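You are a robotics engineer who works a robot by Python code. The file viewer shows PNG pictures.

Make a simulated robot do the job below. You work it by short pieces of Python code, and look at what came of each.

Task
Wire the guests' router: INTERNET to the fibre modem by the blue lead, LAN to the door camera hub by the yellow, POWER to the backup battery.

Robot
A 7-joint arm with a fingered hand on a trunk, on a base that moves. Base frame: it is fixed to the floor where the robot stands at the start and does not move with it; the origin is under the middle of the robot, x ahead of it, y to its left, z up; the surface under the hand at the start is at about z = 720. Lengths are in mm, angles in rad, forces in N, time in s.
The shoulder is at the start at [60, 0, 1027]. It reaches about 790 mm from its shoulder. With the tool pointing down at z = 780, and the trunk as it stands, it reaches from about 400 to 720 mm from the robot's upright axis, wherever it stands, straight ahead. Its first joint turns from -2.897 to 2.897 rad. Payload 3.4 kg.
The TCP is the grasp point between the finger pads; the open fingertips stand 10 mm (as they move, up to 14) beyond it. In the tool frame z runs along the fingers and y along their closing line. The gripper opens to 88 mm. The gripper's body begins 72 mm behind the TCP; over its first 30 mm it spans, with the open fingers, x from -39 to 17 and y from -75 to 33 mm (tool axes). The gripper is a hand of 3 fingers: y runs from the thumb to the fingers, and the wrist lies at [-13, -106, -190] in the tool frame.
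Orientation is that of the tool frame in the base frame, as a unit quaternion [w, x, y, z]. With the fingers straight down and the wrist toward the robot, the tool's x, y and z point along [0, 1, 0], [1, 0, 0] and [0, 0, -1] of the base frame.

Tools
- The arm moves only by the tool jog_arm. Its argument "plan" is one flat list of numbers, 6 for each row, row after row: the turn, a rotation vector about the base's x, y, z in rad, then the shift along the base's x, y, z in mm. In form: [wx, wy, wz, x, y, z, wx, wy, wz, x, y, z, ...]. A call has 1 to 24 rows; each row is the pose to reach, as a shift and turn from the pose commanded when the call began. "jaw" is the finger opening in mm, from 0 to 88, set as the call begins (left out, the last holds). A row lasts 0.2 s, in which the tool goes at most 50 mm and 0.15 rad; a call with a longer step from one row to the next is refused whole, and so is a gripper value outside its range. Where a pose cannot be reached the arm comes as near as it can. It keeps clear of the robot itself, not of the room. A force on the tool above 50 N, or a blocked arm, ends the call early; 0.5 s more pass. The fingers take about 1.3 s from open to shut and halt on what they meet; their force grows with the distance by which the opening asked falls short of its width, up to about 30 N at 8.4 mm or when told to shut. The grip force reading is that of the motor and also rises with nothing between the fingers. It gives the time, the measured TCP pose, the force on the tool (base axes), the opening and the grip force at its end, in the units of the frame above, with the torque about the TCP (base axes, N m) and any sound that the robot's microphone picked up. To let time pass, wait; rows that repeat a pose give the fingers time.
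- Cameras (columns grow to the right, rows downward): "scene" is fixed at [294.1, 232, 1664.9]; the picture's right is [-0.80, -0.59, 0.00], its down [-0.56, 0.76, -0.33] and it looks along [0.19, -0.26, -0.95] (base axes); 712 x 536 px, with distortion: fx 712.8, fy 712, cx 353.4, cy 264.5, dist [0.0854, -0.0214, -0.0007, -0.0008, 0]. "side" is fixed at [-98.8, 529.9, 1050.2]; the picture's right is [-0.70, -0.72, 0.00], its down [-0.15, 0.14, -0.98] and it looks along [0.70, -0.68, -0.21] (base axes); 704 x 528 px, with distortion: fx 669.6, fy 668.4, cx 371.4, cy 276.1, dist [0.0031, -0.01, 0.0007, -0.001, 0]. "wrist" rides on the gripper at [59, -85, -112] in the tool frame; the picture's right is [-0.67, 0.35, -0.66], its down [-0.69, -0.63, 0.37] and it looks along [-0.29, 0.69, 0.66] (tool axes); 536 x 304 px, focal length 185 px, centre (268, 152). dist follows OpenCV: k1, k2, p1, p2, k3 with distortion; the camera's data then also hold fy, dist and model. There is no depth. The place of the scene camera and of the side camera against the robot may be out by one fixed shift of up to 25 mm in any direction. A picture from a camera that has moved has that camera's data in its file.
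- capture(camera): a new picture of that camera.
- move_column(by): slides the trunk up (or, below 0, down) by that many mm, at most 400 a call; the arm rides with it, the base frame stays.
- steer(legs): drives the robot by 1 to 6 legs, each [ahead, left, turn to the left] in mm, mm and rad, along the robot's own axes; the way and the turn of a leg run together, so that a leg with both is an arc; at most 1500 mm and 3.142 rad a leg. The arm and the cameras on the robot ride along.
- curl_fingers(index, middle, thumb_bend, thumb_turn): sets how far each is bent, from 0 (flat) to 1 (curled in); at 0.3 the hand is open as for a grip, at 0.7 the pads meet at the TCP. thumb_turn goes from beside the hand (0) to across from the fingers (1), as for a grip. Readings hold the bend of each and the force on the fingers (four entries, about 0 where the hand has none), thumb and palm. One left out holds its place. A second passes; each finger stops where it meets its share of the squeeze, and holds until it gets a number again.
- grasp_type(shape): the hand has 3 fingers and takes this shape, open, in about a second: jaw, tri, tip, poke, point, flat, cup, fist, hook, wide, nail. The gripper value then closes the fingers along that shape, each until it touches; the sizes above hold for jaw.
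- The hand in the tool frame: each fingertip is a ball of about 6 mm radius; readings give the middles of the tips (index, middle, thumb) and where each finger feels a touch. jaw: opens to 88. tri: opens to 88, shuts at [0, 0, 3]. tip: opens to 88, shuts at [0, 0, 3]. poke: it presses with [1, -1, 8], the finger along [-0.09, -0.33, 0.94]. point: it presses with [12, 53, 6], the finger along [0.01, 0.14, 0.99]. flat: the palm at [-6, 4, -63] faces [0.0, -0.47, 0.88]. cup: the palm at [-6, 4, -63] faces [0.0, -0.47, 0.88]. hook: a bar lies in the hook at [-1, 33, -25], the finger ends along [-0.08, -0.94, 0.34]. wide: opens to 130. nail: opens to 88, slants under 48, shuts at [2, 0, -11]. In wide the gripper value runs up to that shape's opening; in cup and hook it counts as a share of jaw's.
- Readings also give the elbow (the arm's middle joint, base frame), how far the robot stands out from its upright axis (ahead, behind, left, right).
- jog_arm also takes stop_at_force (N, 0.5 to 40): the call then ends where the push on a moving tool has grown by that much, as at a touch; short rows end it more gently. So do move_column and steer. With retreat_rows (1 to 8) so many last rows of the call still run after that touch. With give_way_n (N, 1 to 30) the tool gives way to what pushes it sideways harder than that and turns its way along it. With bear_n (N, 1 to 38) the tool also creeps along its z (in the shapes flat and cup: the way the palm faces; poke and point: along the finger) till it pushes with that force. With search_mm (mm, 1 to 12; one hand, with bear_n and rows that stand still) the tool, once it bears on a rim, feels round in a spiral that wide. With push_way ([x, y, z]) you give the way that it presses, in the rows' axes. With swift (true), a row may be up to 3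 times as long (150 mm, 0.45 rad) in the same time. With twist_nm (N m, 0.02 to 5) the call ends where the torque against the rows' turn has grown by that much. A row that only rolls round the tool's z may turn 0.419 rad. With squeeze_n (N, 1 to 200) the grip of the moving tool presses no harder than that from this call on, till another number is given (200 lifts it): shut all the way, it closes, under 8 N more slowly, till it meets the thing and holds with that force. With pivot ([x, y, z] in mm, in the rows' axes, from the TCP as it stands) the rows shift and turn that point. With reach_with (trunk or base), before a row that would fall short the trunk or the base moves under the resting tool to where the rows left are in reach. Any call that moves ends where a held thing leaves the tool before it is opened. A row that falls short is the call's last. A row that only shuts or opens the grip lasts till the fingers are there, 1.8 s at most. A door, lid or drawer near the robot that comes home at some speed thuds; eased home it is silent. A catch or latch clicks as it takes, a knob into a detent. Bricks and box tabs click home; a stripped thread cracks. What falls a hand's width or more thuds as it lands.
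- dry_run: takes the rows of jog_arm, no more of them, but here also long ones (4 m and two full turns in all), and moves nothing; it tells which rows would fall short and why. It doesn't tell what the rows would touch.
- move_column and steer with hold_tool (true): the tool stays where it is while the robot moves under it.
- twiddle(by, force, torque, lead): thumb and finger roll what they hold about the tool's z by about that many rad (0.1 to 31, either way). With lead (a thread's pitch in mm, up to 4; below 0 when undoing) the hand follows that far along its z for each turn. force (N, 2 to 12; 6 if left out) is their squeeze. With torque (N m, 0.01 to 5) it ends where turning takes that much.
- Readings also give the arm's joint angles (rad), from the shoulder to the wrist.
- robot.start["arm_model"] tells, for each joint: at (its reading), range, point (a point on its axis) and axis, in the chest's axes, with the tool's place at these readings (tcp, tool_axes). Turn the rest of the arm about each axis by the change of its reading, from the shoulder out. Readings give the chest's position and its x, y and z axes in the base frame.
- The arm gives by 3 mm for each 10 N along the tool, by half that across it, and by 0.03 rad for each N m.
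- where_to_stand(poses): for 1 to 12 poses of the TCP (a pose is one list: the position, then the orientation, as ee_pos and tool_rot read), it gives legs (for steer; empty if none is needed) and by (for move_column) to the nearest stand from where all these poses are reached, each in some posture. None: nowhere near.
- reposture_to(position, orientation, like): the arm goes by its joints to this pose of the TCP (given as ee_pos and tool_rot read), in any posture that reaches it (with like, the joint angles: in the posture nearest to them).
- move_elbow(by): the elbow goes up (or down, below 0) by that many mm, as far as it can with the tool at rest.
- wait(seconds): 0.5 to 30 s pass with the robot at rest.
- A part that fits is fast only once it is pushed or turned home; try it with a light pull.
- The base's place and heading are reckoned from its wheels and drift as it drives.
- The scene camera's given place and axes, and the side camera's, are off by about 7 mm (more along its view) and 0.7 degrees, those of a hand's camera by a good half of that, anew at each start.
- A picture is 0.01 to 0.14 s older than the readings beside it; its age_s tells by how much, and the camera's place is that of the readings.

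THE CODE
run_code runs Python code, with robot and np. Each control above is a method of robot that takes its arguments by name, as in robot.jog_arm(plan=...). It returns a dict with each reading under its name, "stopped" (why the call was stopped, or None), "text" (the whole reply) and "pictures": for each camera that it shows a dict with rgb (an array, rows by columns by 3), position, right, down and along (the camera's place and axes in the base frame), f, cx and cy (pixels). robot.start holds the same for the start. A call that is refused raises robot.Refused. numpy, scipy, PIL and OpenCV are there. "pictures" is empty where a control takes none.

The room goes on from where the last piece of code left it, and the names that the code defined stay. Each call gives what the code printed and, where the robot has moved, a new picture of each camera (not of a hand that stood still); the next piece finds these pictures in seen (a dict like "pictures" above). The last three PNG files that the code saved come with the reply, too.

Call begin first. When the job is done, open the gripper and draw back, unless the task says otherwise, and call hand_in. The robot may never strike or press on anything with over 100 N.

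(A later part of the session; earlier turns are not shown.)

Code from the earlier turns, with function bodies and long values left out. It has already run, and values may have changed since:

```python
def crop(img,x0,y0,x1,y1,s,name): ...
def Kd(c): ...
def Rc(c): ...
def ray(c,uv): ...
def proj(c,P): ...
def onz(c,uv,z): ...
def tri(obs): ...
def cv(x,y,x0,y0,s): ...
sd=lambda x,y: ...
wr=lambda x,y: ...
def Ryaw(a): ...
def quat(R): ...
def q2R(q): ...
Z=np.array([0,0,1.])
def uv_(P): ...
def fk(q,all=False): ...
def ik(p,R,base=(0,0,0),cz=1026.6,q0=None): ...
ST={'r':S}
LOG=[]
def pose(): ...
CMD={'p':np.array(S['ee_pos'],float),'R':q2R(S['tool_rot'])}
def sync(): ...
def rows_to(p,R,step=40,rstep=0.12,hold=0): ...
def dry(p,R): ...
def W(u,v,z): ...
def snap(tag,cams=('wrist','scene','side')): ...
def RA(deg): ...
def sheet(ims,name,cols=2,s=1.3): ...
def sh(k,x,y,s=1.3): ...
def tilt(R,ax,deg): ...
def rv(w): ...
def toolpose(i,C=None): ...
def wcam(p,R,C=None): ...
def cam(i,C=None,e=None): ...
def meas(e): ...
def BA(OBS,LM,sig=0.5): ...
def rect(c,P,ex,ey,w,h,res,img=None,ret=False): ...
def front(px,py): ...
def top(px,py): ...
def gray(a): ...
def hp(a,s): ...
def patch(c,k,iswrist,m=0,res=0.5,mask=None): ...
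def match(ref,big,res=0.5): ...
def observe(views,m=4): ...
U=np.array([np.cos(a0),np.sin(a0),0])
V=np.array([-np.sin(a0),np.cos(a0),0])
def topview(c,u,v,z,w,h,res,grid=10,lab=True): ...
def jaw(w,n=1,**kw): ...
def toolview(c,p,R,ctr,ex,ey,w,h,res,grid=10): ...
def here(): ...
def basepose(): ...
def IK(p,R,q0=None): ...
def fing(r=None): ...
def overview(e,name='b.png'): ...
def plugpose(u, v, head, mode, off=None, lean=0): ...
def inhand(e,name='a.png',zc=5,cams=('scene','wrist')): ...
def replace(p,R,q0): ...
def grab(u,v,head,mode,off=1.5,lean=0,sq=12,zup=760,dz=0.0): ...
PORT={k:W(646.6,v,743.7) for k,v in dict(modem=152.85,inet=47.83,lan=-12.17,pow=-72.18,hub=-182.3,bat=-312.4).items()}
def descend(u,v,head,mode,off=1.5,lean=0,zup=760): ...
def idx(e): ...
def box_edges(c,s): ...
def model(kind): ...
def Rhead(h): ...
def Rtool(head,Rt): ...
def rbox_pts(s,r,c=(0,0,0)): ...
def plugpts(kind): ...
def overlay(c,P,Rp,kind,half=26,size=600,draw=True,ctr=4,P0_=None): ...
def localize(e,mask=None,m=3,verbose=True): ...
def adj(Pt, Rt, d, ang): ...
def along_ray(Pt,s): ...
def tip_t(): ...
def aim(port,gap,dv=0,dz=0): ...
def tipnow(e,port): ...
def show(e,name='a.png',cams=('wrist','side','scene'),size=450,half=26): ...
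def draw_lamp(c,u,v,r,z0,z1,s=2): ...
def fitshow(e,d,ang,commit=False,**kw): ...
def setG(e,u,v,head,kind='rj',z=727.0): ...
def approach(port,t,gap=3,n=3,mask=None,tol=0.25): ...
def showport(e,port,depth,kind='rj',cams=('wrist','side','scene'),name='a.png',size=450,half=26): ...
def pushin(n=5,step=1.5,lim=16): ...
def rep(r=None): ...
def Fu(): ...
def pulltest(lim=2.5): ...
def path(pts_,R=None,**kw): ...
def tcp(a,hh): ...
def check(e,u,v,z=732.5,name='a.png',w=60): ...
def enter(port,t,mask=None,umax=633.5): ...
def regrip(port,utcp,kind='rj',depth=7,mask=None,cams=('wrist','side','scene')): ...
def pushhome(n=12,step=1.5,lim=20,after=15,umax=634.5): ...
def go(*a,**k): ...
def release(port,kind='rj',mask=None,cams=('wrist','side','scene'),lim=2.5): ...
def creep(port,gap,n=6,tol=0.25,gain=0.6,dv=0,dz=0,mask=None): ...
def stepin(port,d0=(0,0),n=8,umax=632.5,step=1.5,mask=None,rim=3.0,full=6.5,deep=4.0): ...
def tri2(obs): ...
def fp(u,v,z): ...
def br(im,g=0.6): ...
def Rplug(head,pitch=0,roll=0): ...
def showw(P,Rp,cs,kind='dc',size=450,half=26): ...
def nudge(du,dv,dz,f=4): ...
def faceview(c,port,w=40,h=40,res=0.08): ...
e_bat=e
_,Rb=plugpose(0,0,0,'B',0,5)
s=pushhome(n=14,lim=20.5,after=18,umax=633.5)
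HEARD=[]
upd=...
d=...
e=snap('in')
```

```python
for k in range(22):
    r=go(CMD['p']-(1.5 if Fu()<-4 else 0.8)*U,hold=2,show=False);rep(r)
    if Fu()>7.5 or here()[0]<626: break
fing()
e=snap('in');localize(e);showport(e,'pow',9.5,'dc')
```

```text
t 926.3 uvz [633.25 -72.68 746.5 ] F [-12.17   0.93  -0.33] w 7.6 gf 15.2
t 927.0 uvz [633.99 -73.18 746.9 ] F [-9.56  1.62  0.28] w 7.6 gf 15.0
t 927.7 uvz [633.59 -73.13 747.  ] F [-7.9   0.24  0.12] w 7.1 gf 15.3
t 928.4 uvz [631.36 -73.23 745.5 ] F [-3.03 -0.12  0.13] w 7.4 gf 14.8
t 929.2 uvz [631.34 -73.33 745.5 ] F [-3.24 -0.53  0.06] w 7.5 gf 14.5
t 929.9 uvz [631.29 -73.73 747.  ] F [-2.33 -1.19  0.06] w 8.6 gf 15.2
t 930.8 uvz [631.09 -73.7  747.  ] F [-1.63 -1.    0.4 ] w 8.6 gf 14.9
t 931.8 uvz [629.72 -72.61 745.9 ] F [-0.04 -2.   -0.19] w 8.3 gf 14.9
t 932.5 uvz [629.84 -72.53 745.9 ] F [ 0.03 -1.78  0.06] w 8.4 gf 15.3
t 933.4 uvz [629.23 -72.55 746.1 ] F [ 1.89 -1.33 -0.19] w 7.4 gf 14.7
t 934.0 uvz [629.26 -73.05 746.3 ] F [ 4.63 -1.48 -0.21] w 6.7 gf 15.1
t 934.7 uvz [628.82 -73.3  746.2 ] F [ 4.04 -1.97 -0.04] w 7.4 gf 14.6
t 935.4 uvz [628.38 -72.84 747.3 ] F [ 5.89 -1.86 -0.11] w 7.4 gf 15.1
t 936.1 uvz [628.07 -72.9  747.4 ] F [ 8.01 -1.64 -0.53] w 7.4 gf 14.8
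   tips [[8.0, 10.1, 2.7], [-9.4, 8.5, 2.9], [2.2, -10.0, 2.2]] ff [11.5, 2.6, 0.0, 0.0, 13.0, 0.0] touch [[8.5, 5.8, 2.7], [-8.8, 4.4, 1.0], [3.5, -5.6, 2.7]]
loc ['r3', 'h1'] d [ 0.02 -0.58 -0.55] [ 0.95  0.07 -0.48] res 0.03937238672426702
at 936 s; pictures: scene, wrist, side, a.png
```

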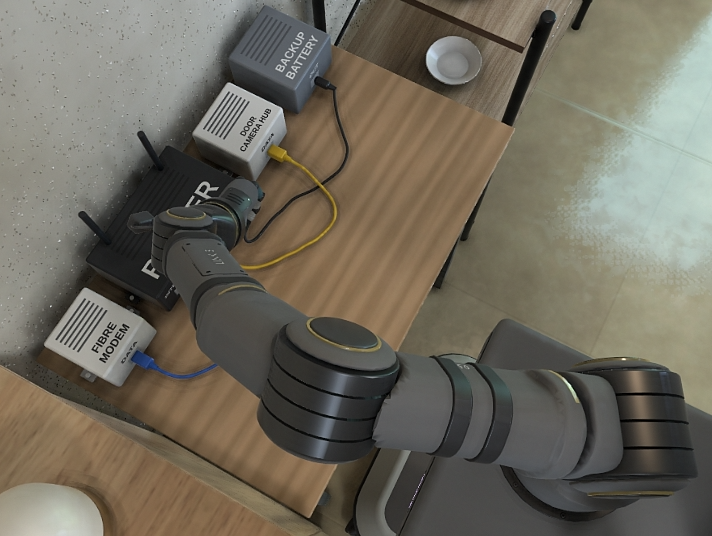

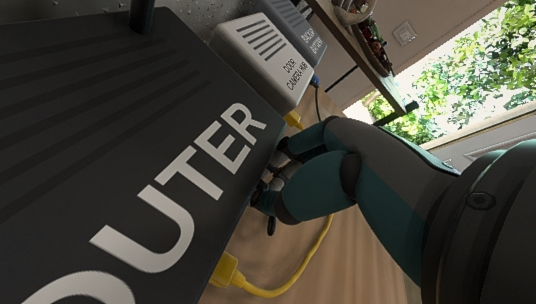

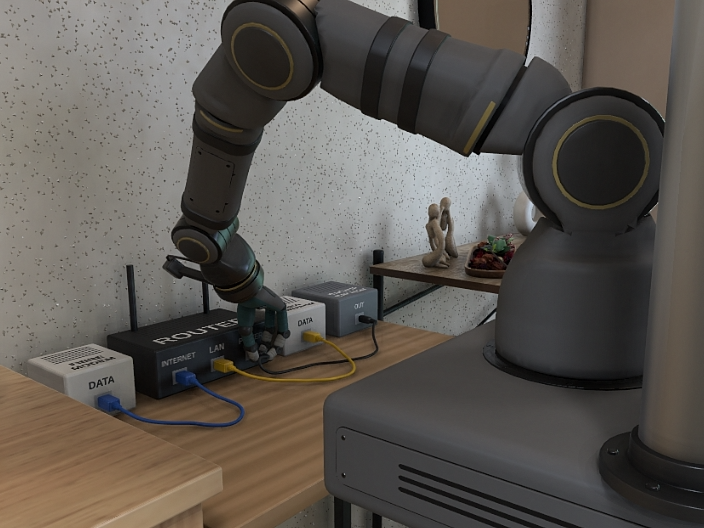

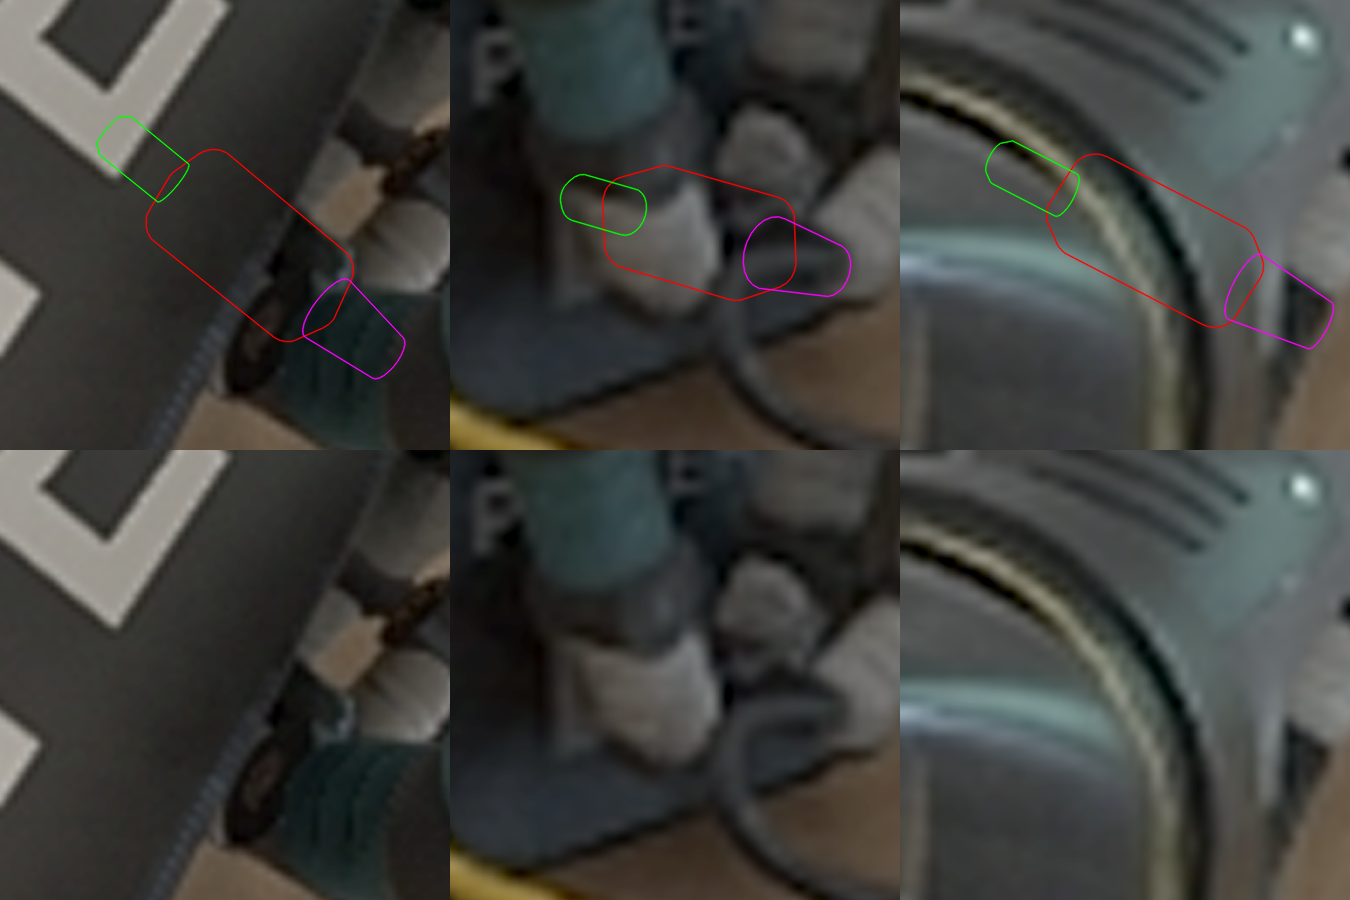

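```python
for k in range(14):
    r=go(CMD['p']+1.5*U,step=0.75,hold=2,stop_at_force=12,show=False)
    if Fu()<-12.5 or r['stopped']: break
rep()
for k in range(10):
    go(CMD['p']-(1.5 if Fu()<-7 else 0.8)*U,hold=2,show=False)
    if Fu()>-4.5: break
rep()
jaw(22,4)
go(CMD['p']-6*U+6*Z,step=3,hold=1,stop_at_force=4,show=False)
go(CMD['p']-15*U+25*Z,step=5,hold=2,stop_at_force=4,show=False)
go(W(590,-105,785),RA(-85),step=10,hold=2,stop_at_force=4)
e=snap('in');localize(e);e_pow=e
sheet([br(topview(cam(idx(e)),632,uv_(PORT['pow'])[1],743.7,40,50,0.07,5),0.5),br(topview(cam(idx(e_bat)),632,uv_(PORT['bat'])[1],743.7,40,50,0.07,5),0.5)],'a.png',2,1);print(HEARD)
```

```text
t 945.5 uvz [633.74 -72.74 745.8 ] F [-12.52  -0.17   0.16] w 8.1 gf 15.2
t 948.3 uvz [631.09 -72.19 746.5 ] F [-3.03 -1.57  0.18] w 7.7 gf 15.3
t 955.1 uvz [ 589.13 -104.74  787.9 ] F [ 0.24 -0.    0.32] w 21.7 gf 0.1
loc ['r3', 'h1', 'b1'] d [ 0.62 -0.32 -1.44] [-0.87  0.28 -0.74] res 0.18207192768394975
[]
at 955 s; pictures: scene, wrist, side, a.png
```

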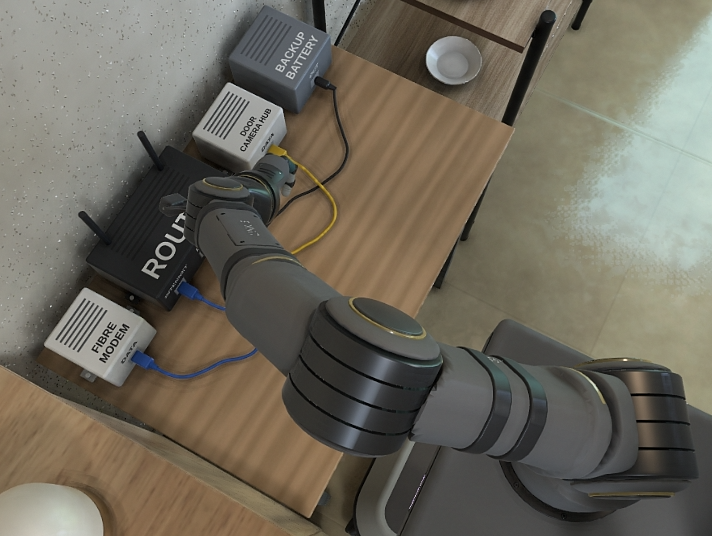

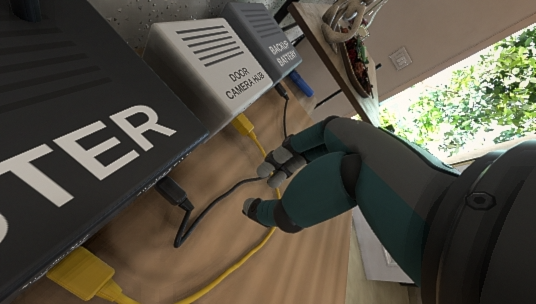

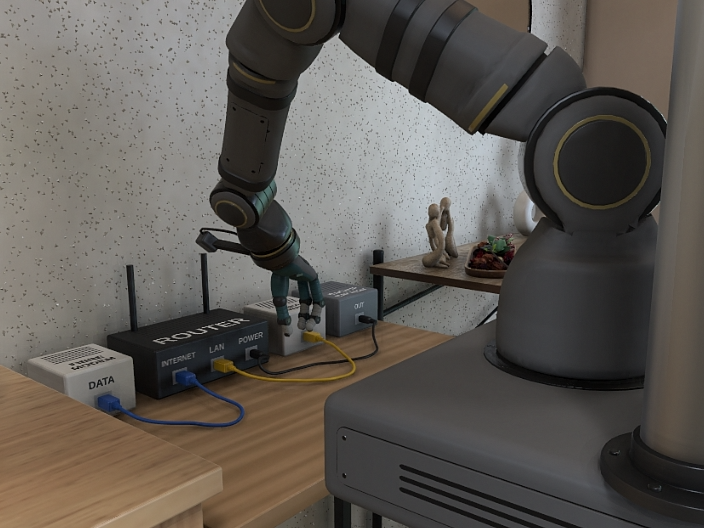

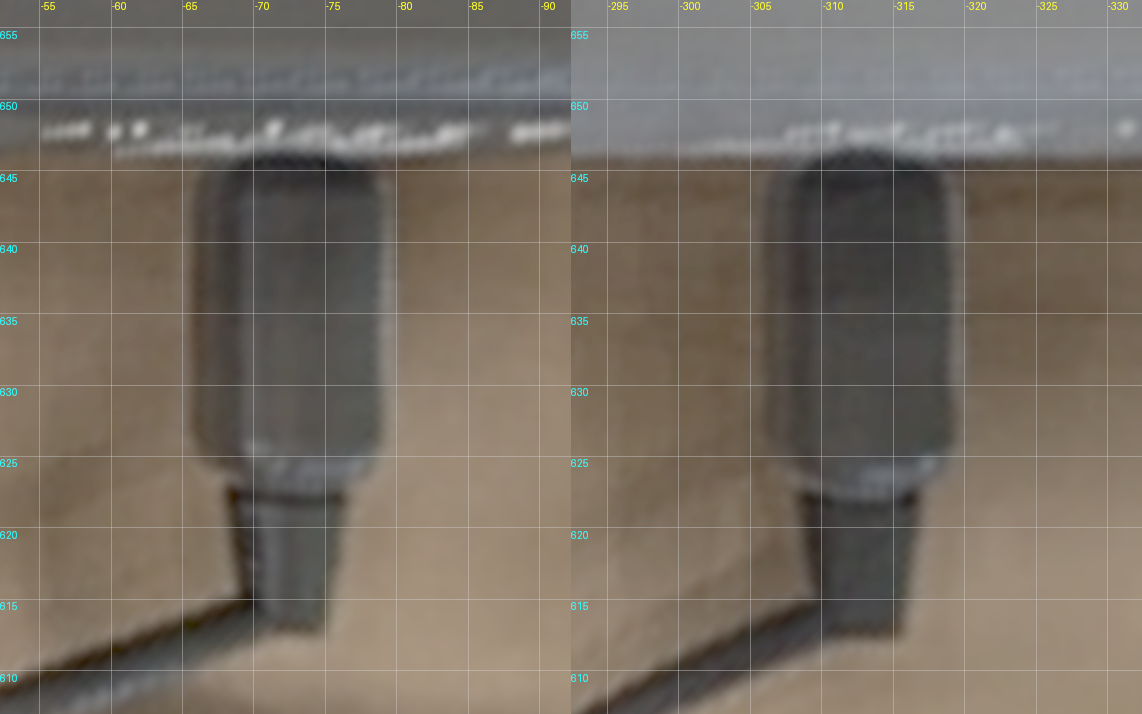

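```python
ims=[]
for k in ['hub','lan','inet','modem']:
    v=uv_(PORT[k])[1]
    go(W(590,v-33,792),RA(-85),step=25,hold=2,show=False)
    e=snap('fin',cams=('wrist',));localize(e)
    ims.append(br(topview(cam(idx(e)),632,v,743.7,34,50,0.09,5),0.6))
sheet(ims,'a.png',4,1)
```

```text
loc ['h1', 'b1'] d [-0.05 -0.24  0.3 ] [ 0.01 -0.1  -0.61] res 0.018778776820795432
loc ['r2', 'r3', 'h1'] d [-0.77 -0.75  0.35] [-0.11 -0.1   0.27] res 0.03148460895786798
loc ['r1', 'r2', 'r3', 'h1'] d [-0.16 -0.09 -0.02] [-0.57  0.03  0.16] res 0.0667866428574655
loc ['m1', 'r1', 'r2', 'r3'] d [-0.16 -0.06  0.4 ] [-0.8  -0.14  0.78] res 0.048416071905990066
at 961 s; pictures: scene, wrist, side, a.png
```

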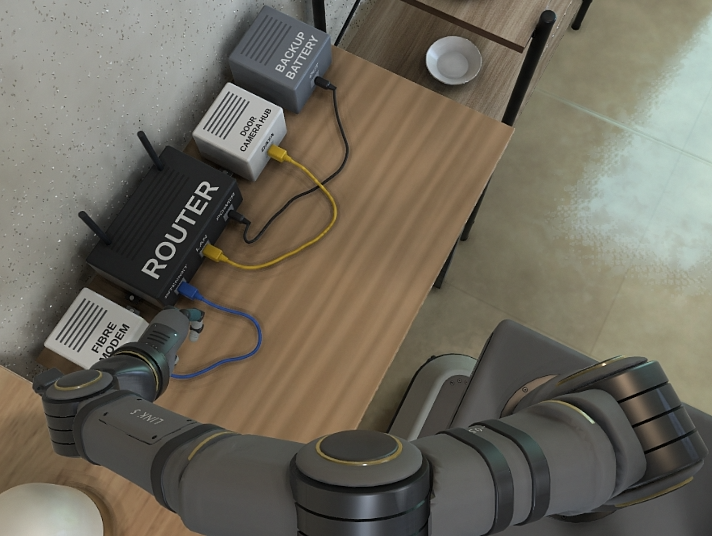

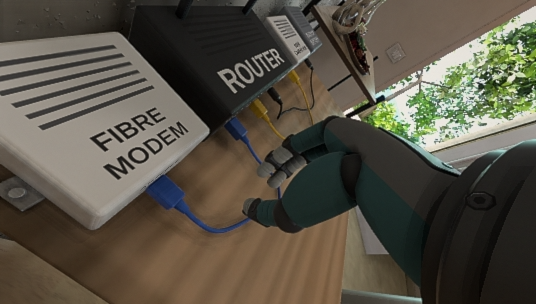

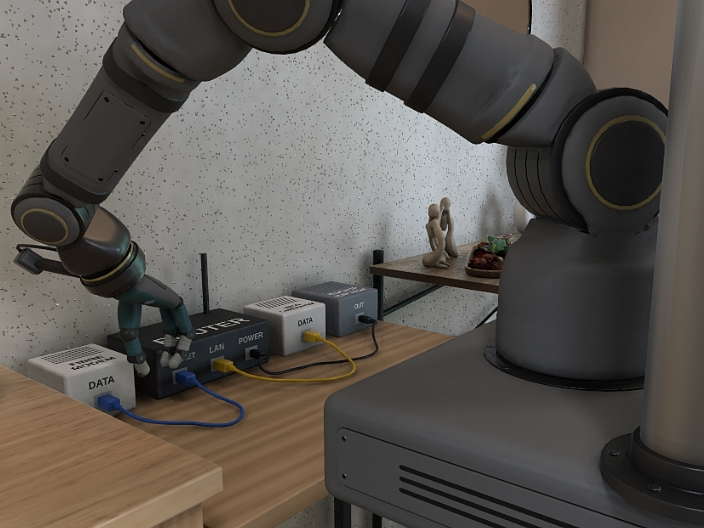

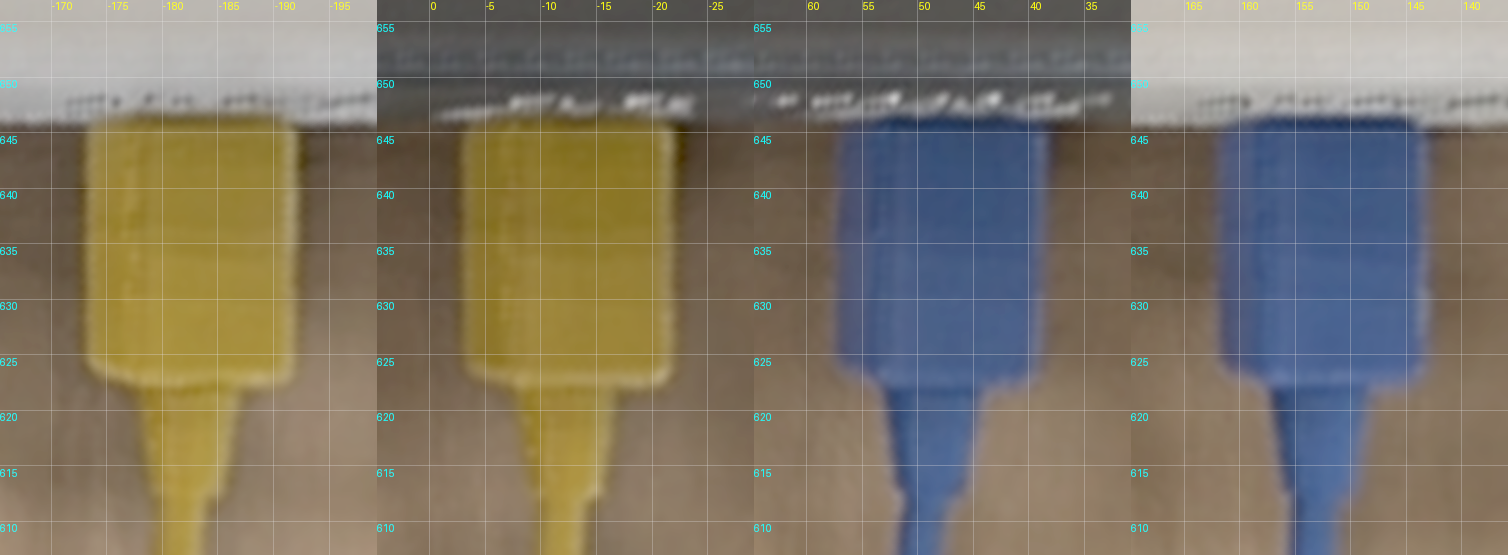

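```python
go(W(560,60,850),step=25,show=False)
go(W(480,-20,930),RA(-70),step=25,hold=1,show=False)
jaw(88,6,squeeze_n=200)
go(W(440,-20,950),step=25,hold=2)
r=upd(robot.wait(seconds=3),False);rep();fing()
e=snap('final')
sheet([LOG[0]['scene']['rgb'],e['scene']['rgb'],LOG[0]['side']['rgb'],e['side']['rgb']],'a.png',2,1)
crop(e['side']['rgb'],20,270,400,440,3.5,'b.png');print(HEARD)
```

```text
t 967.0 uvz [437.71 -19.75 947.9 ] F [-0.77 -0.25  0.1 ] w 86.7 gf 0.1
t 970.0 uvz [437.91 -19.78 947.7 ] F [ 0.03 -0.03  0.14] w 86.7 gf 0.0
   tips [[4.7, 48.1, 2.5], [-8.9, 50.1, 4.0], [-0.4, -50.4, 1.0]] ff [0.1, 0.1, 0.1, 0.0, 0.0, 0.1] touch None
[]
at 970 s; pictures: scene, wrist, side, a.png, b.png
```

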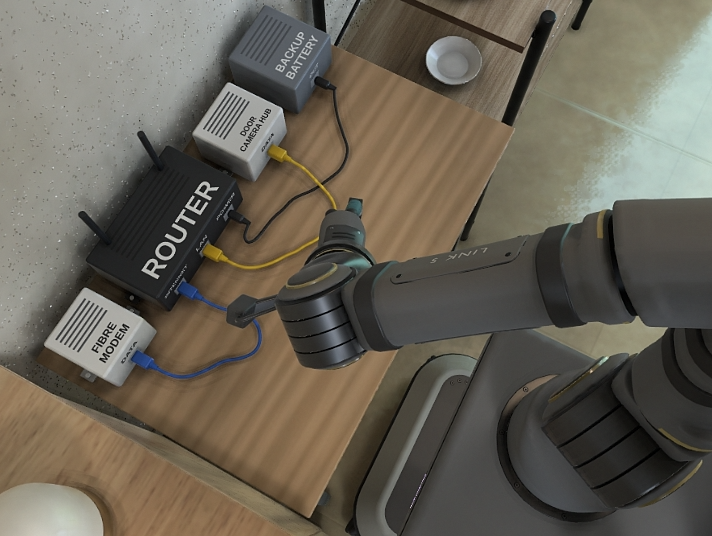

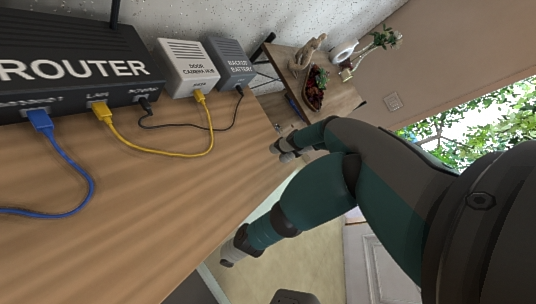

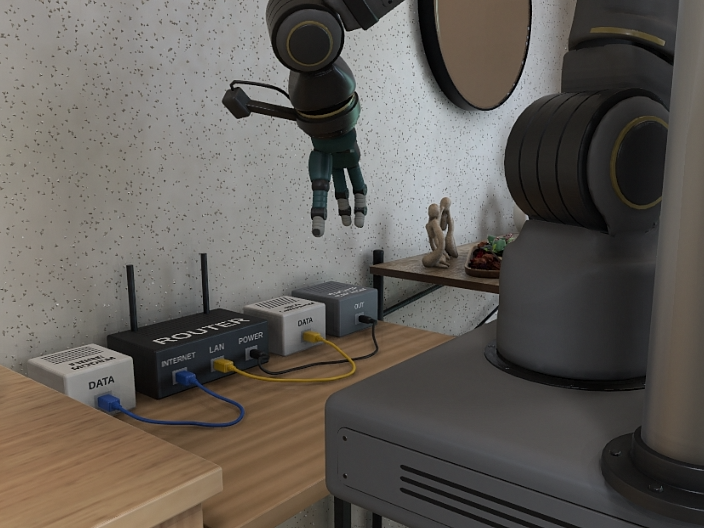

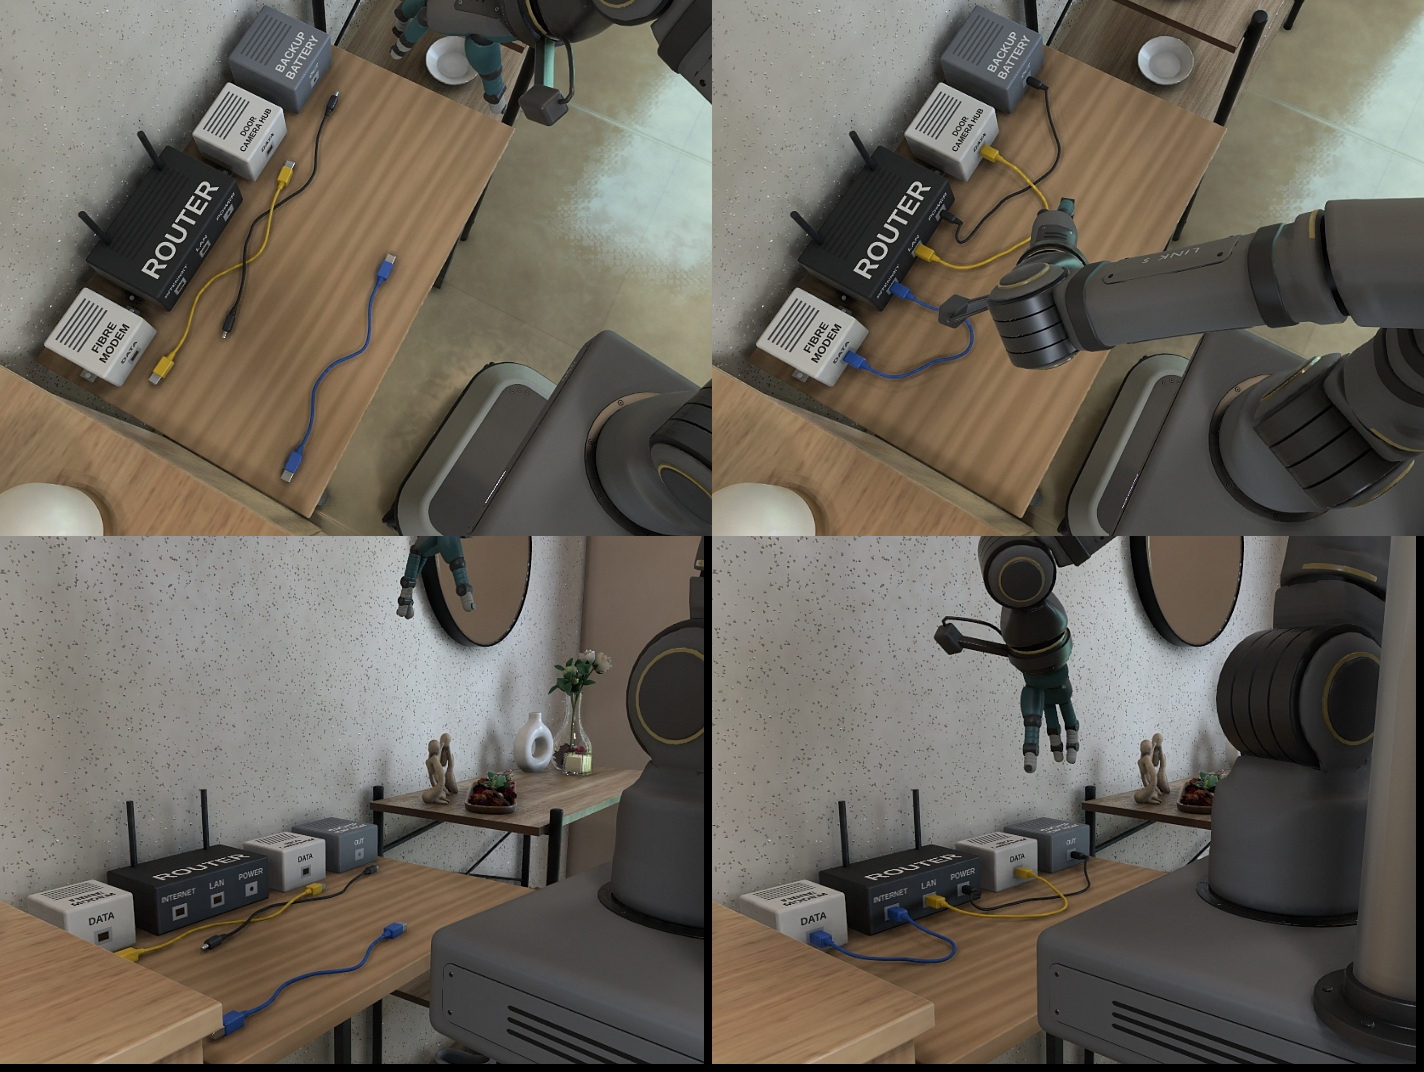

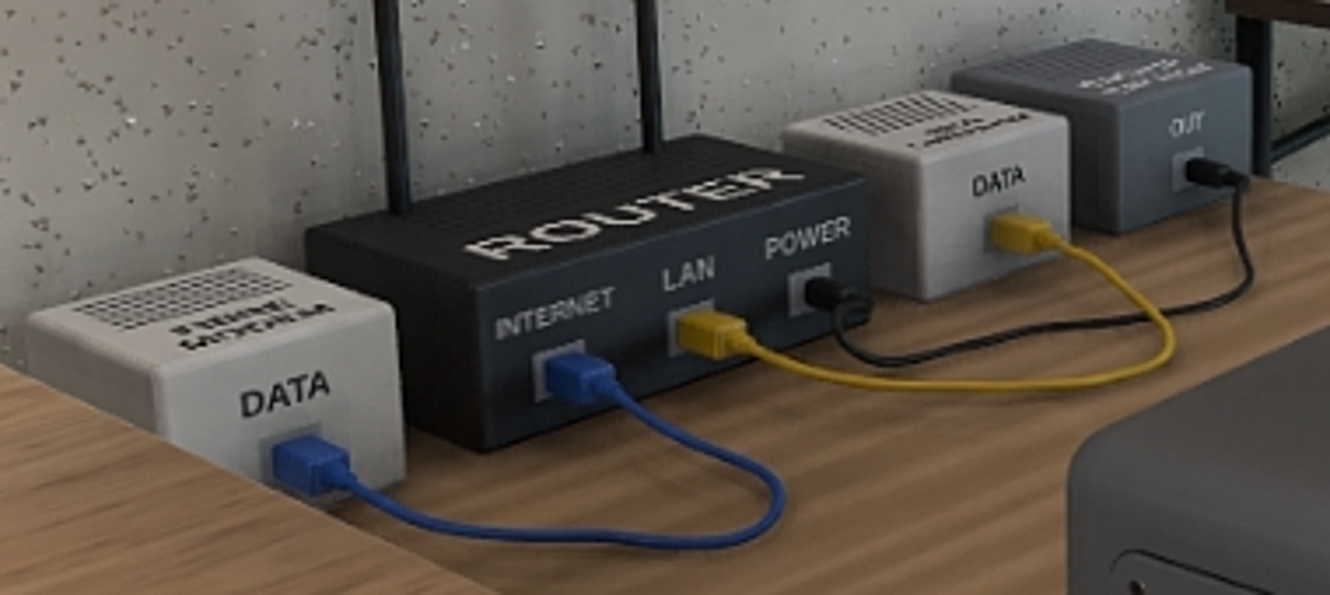

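Request:
hand_in()

```text
Handed in.
```

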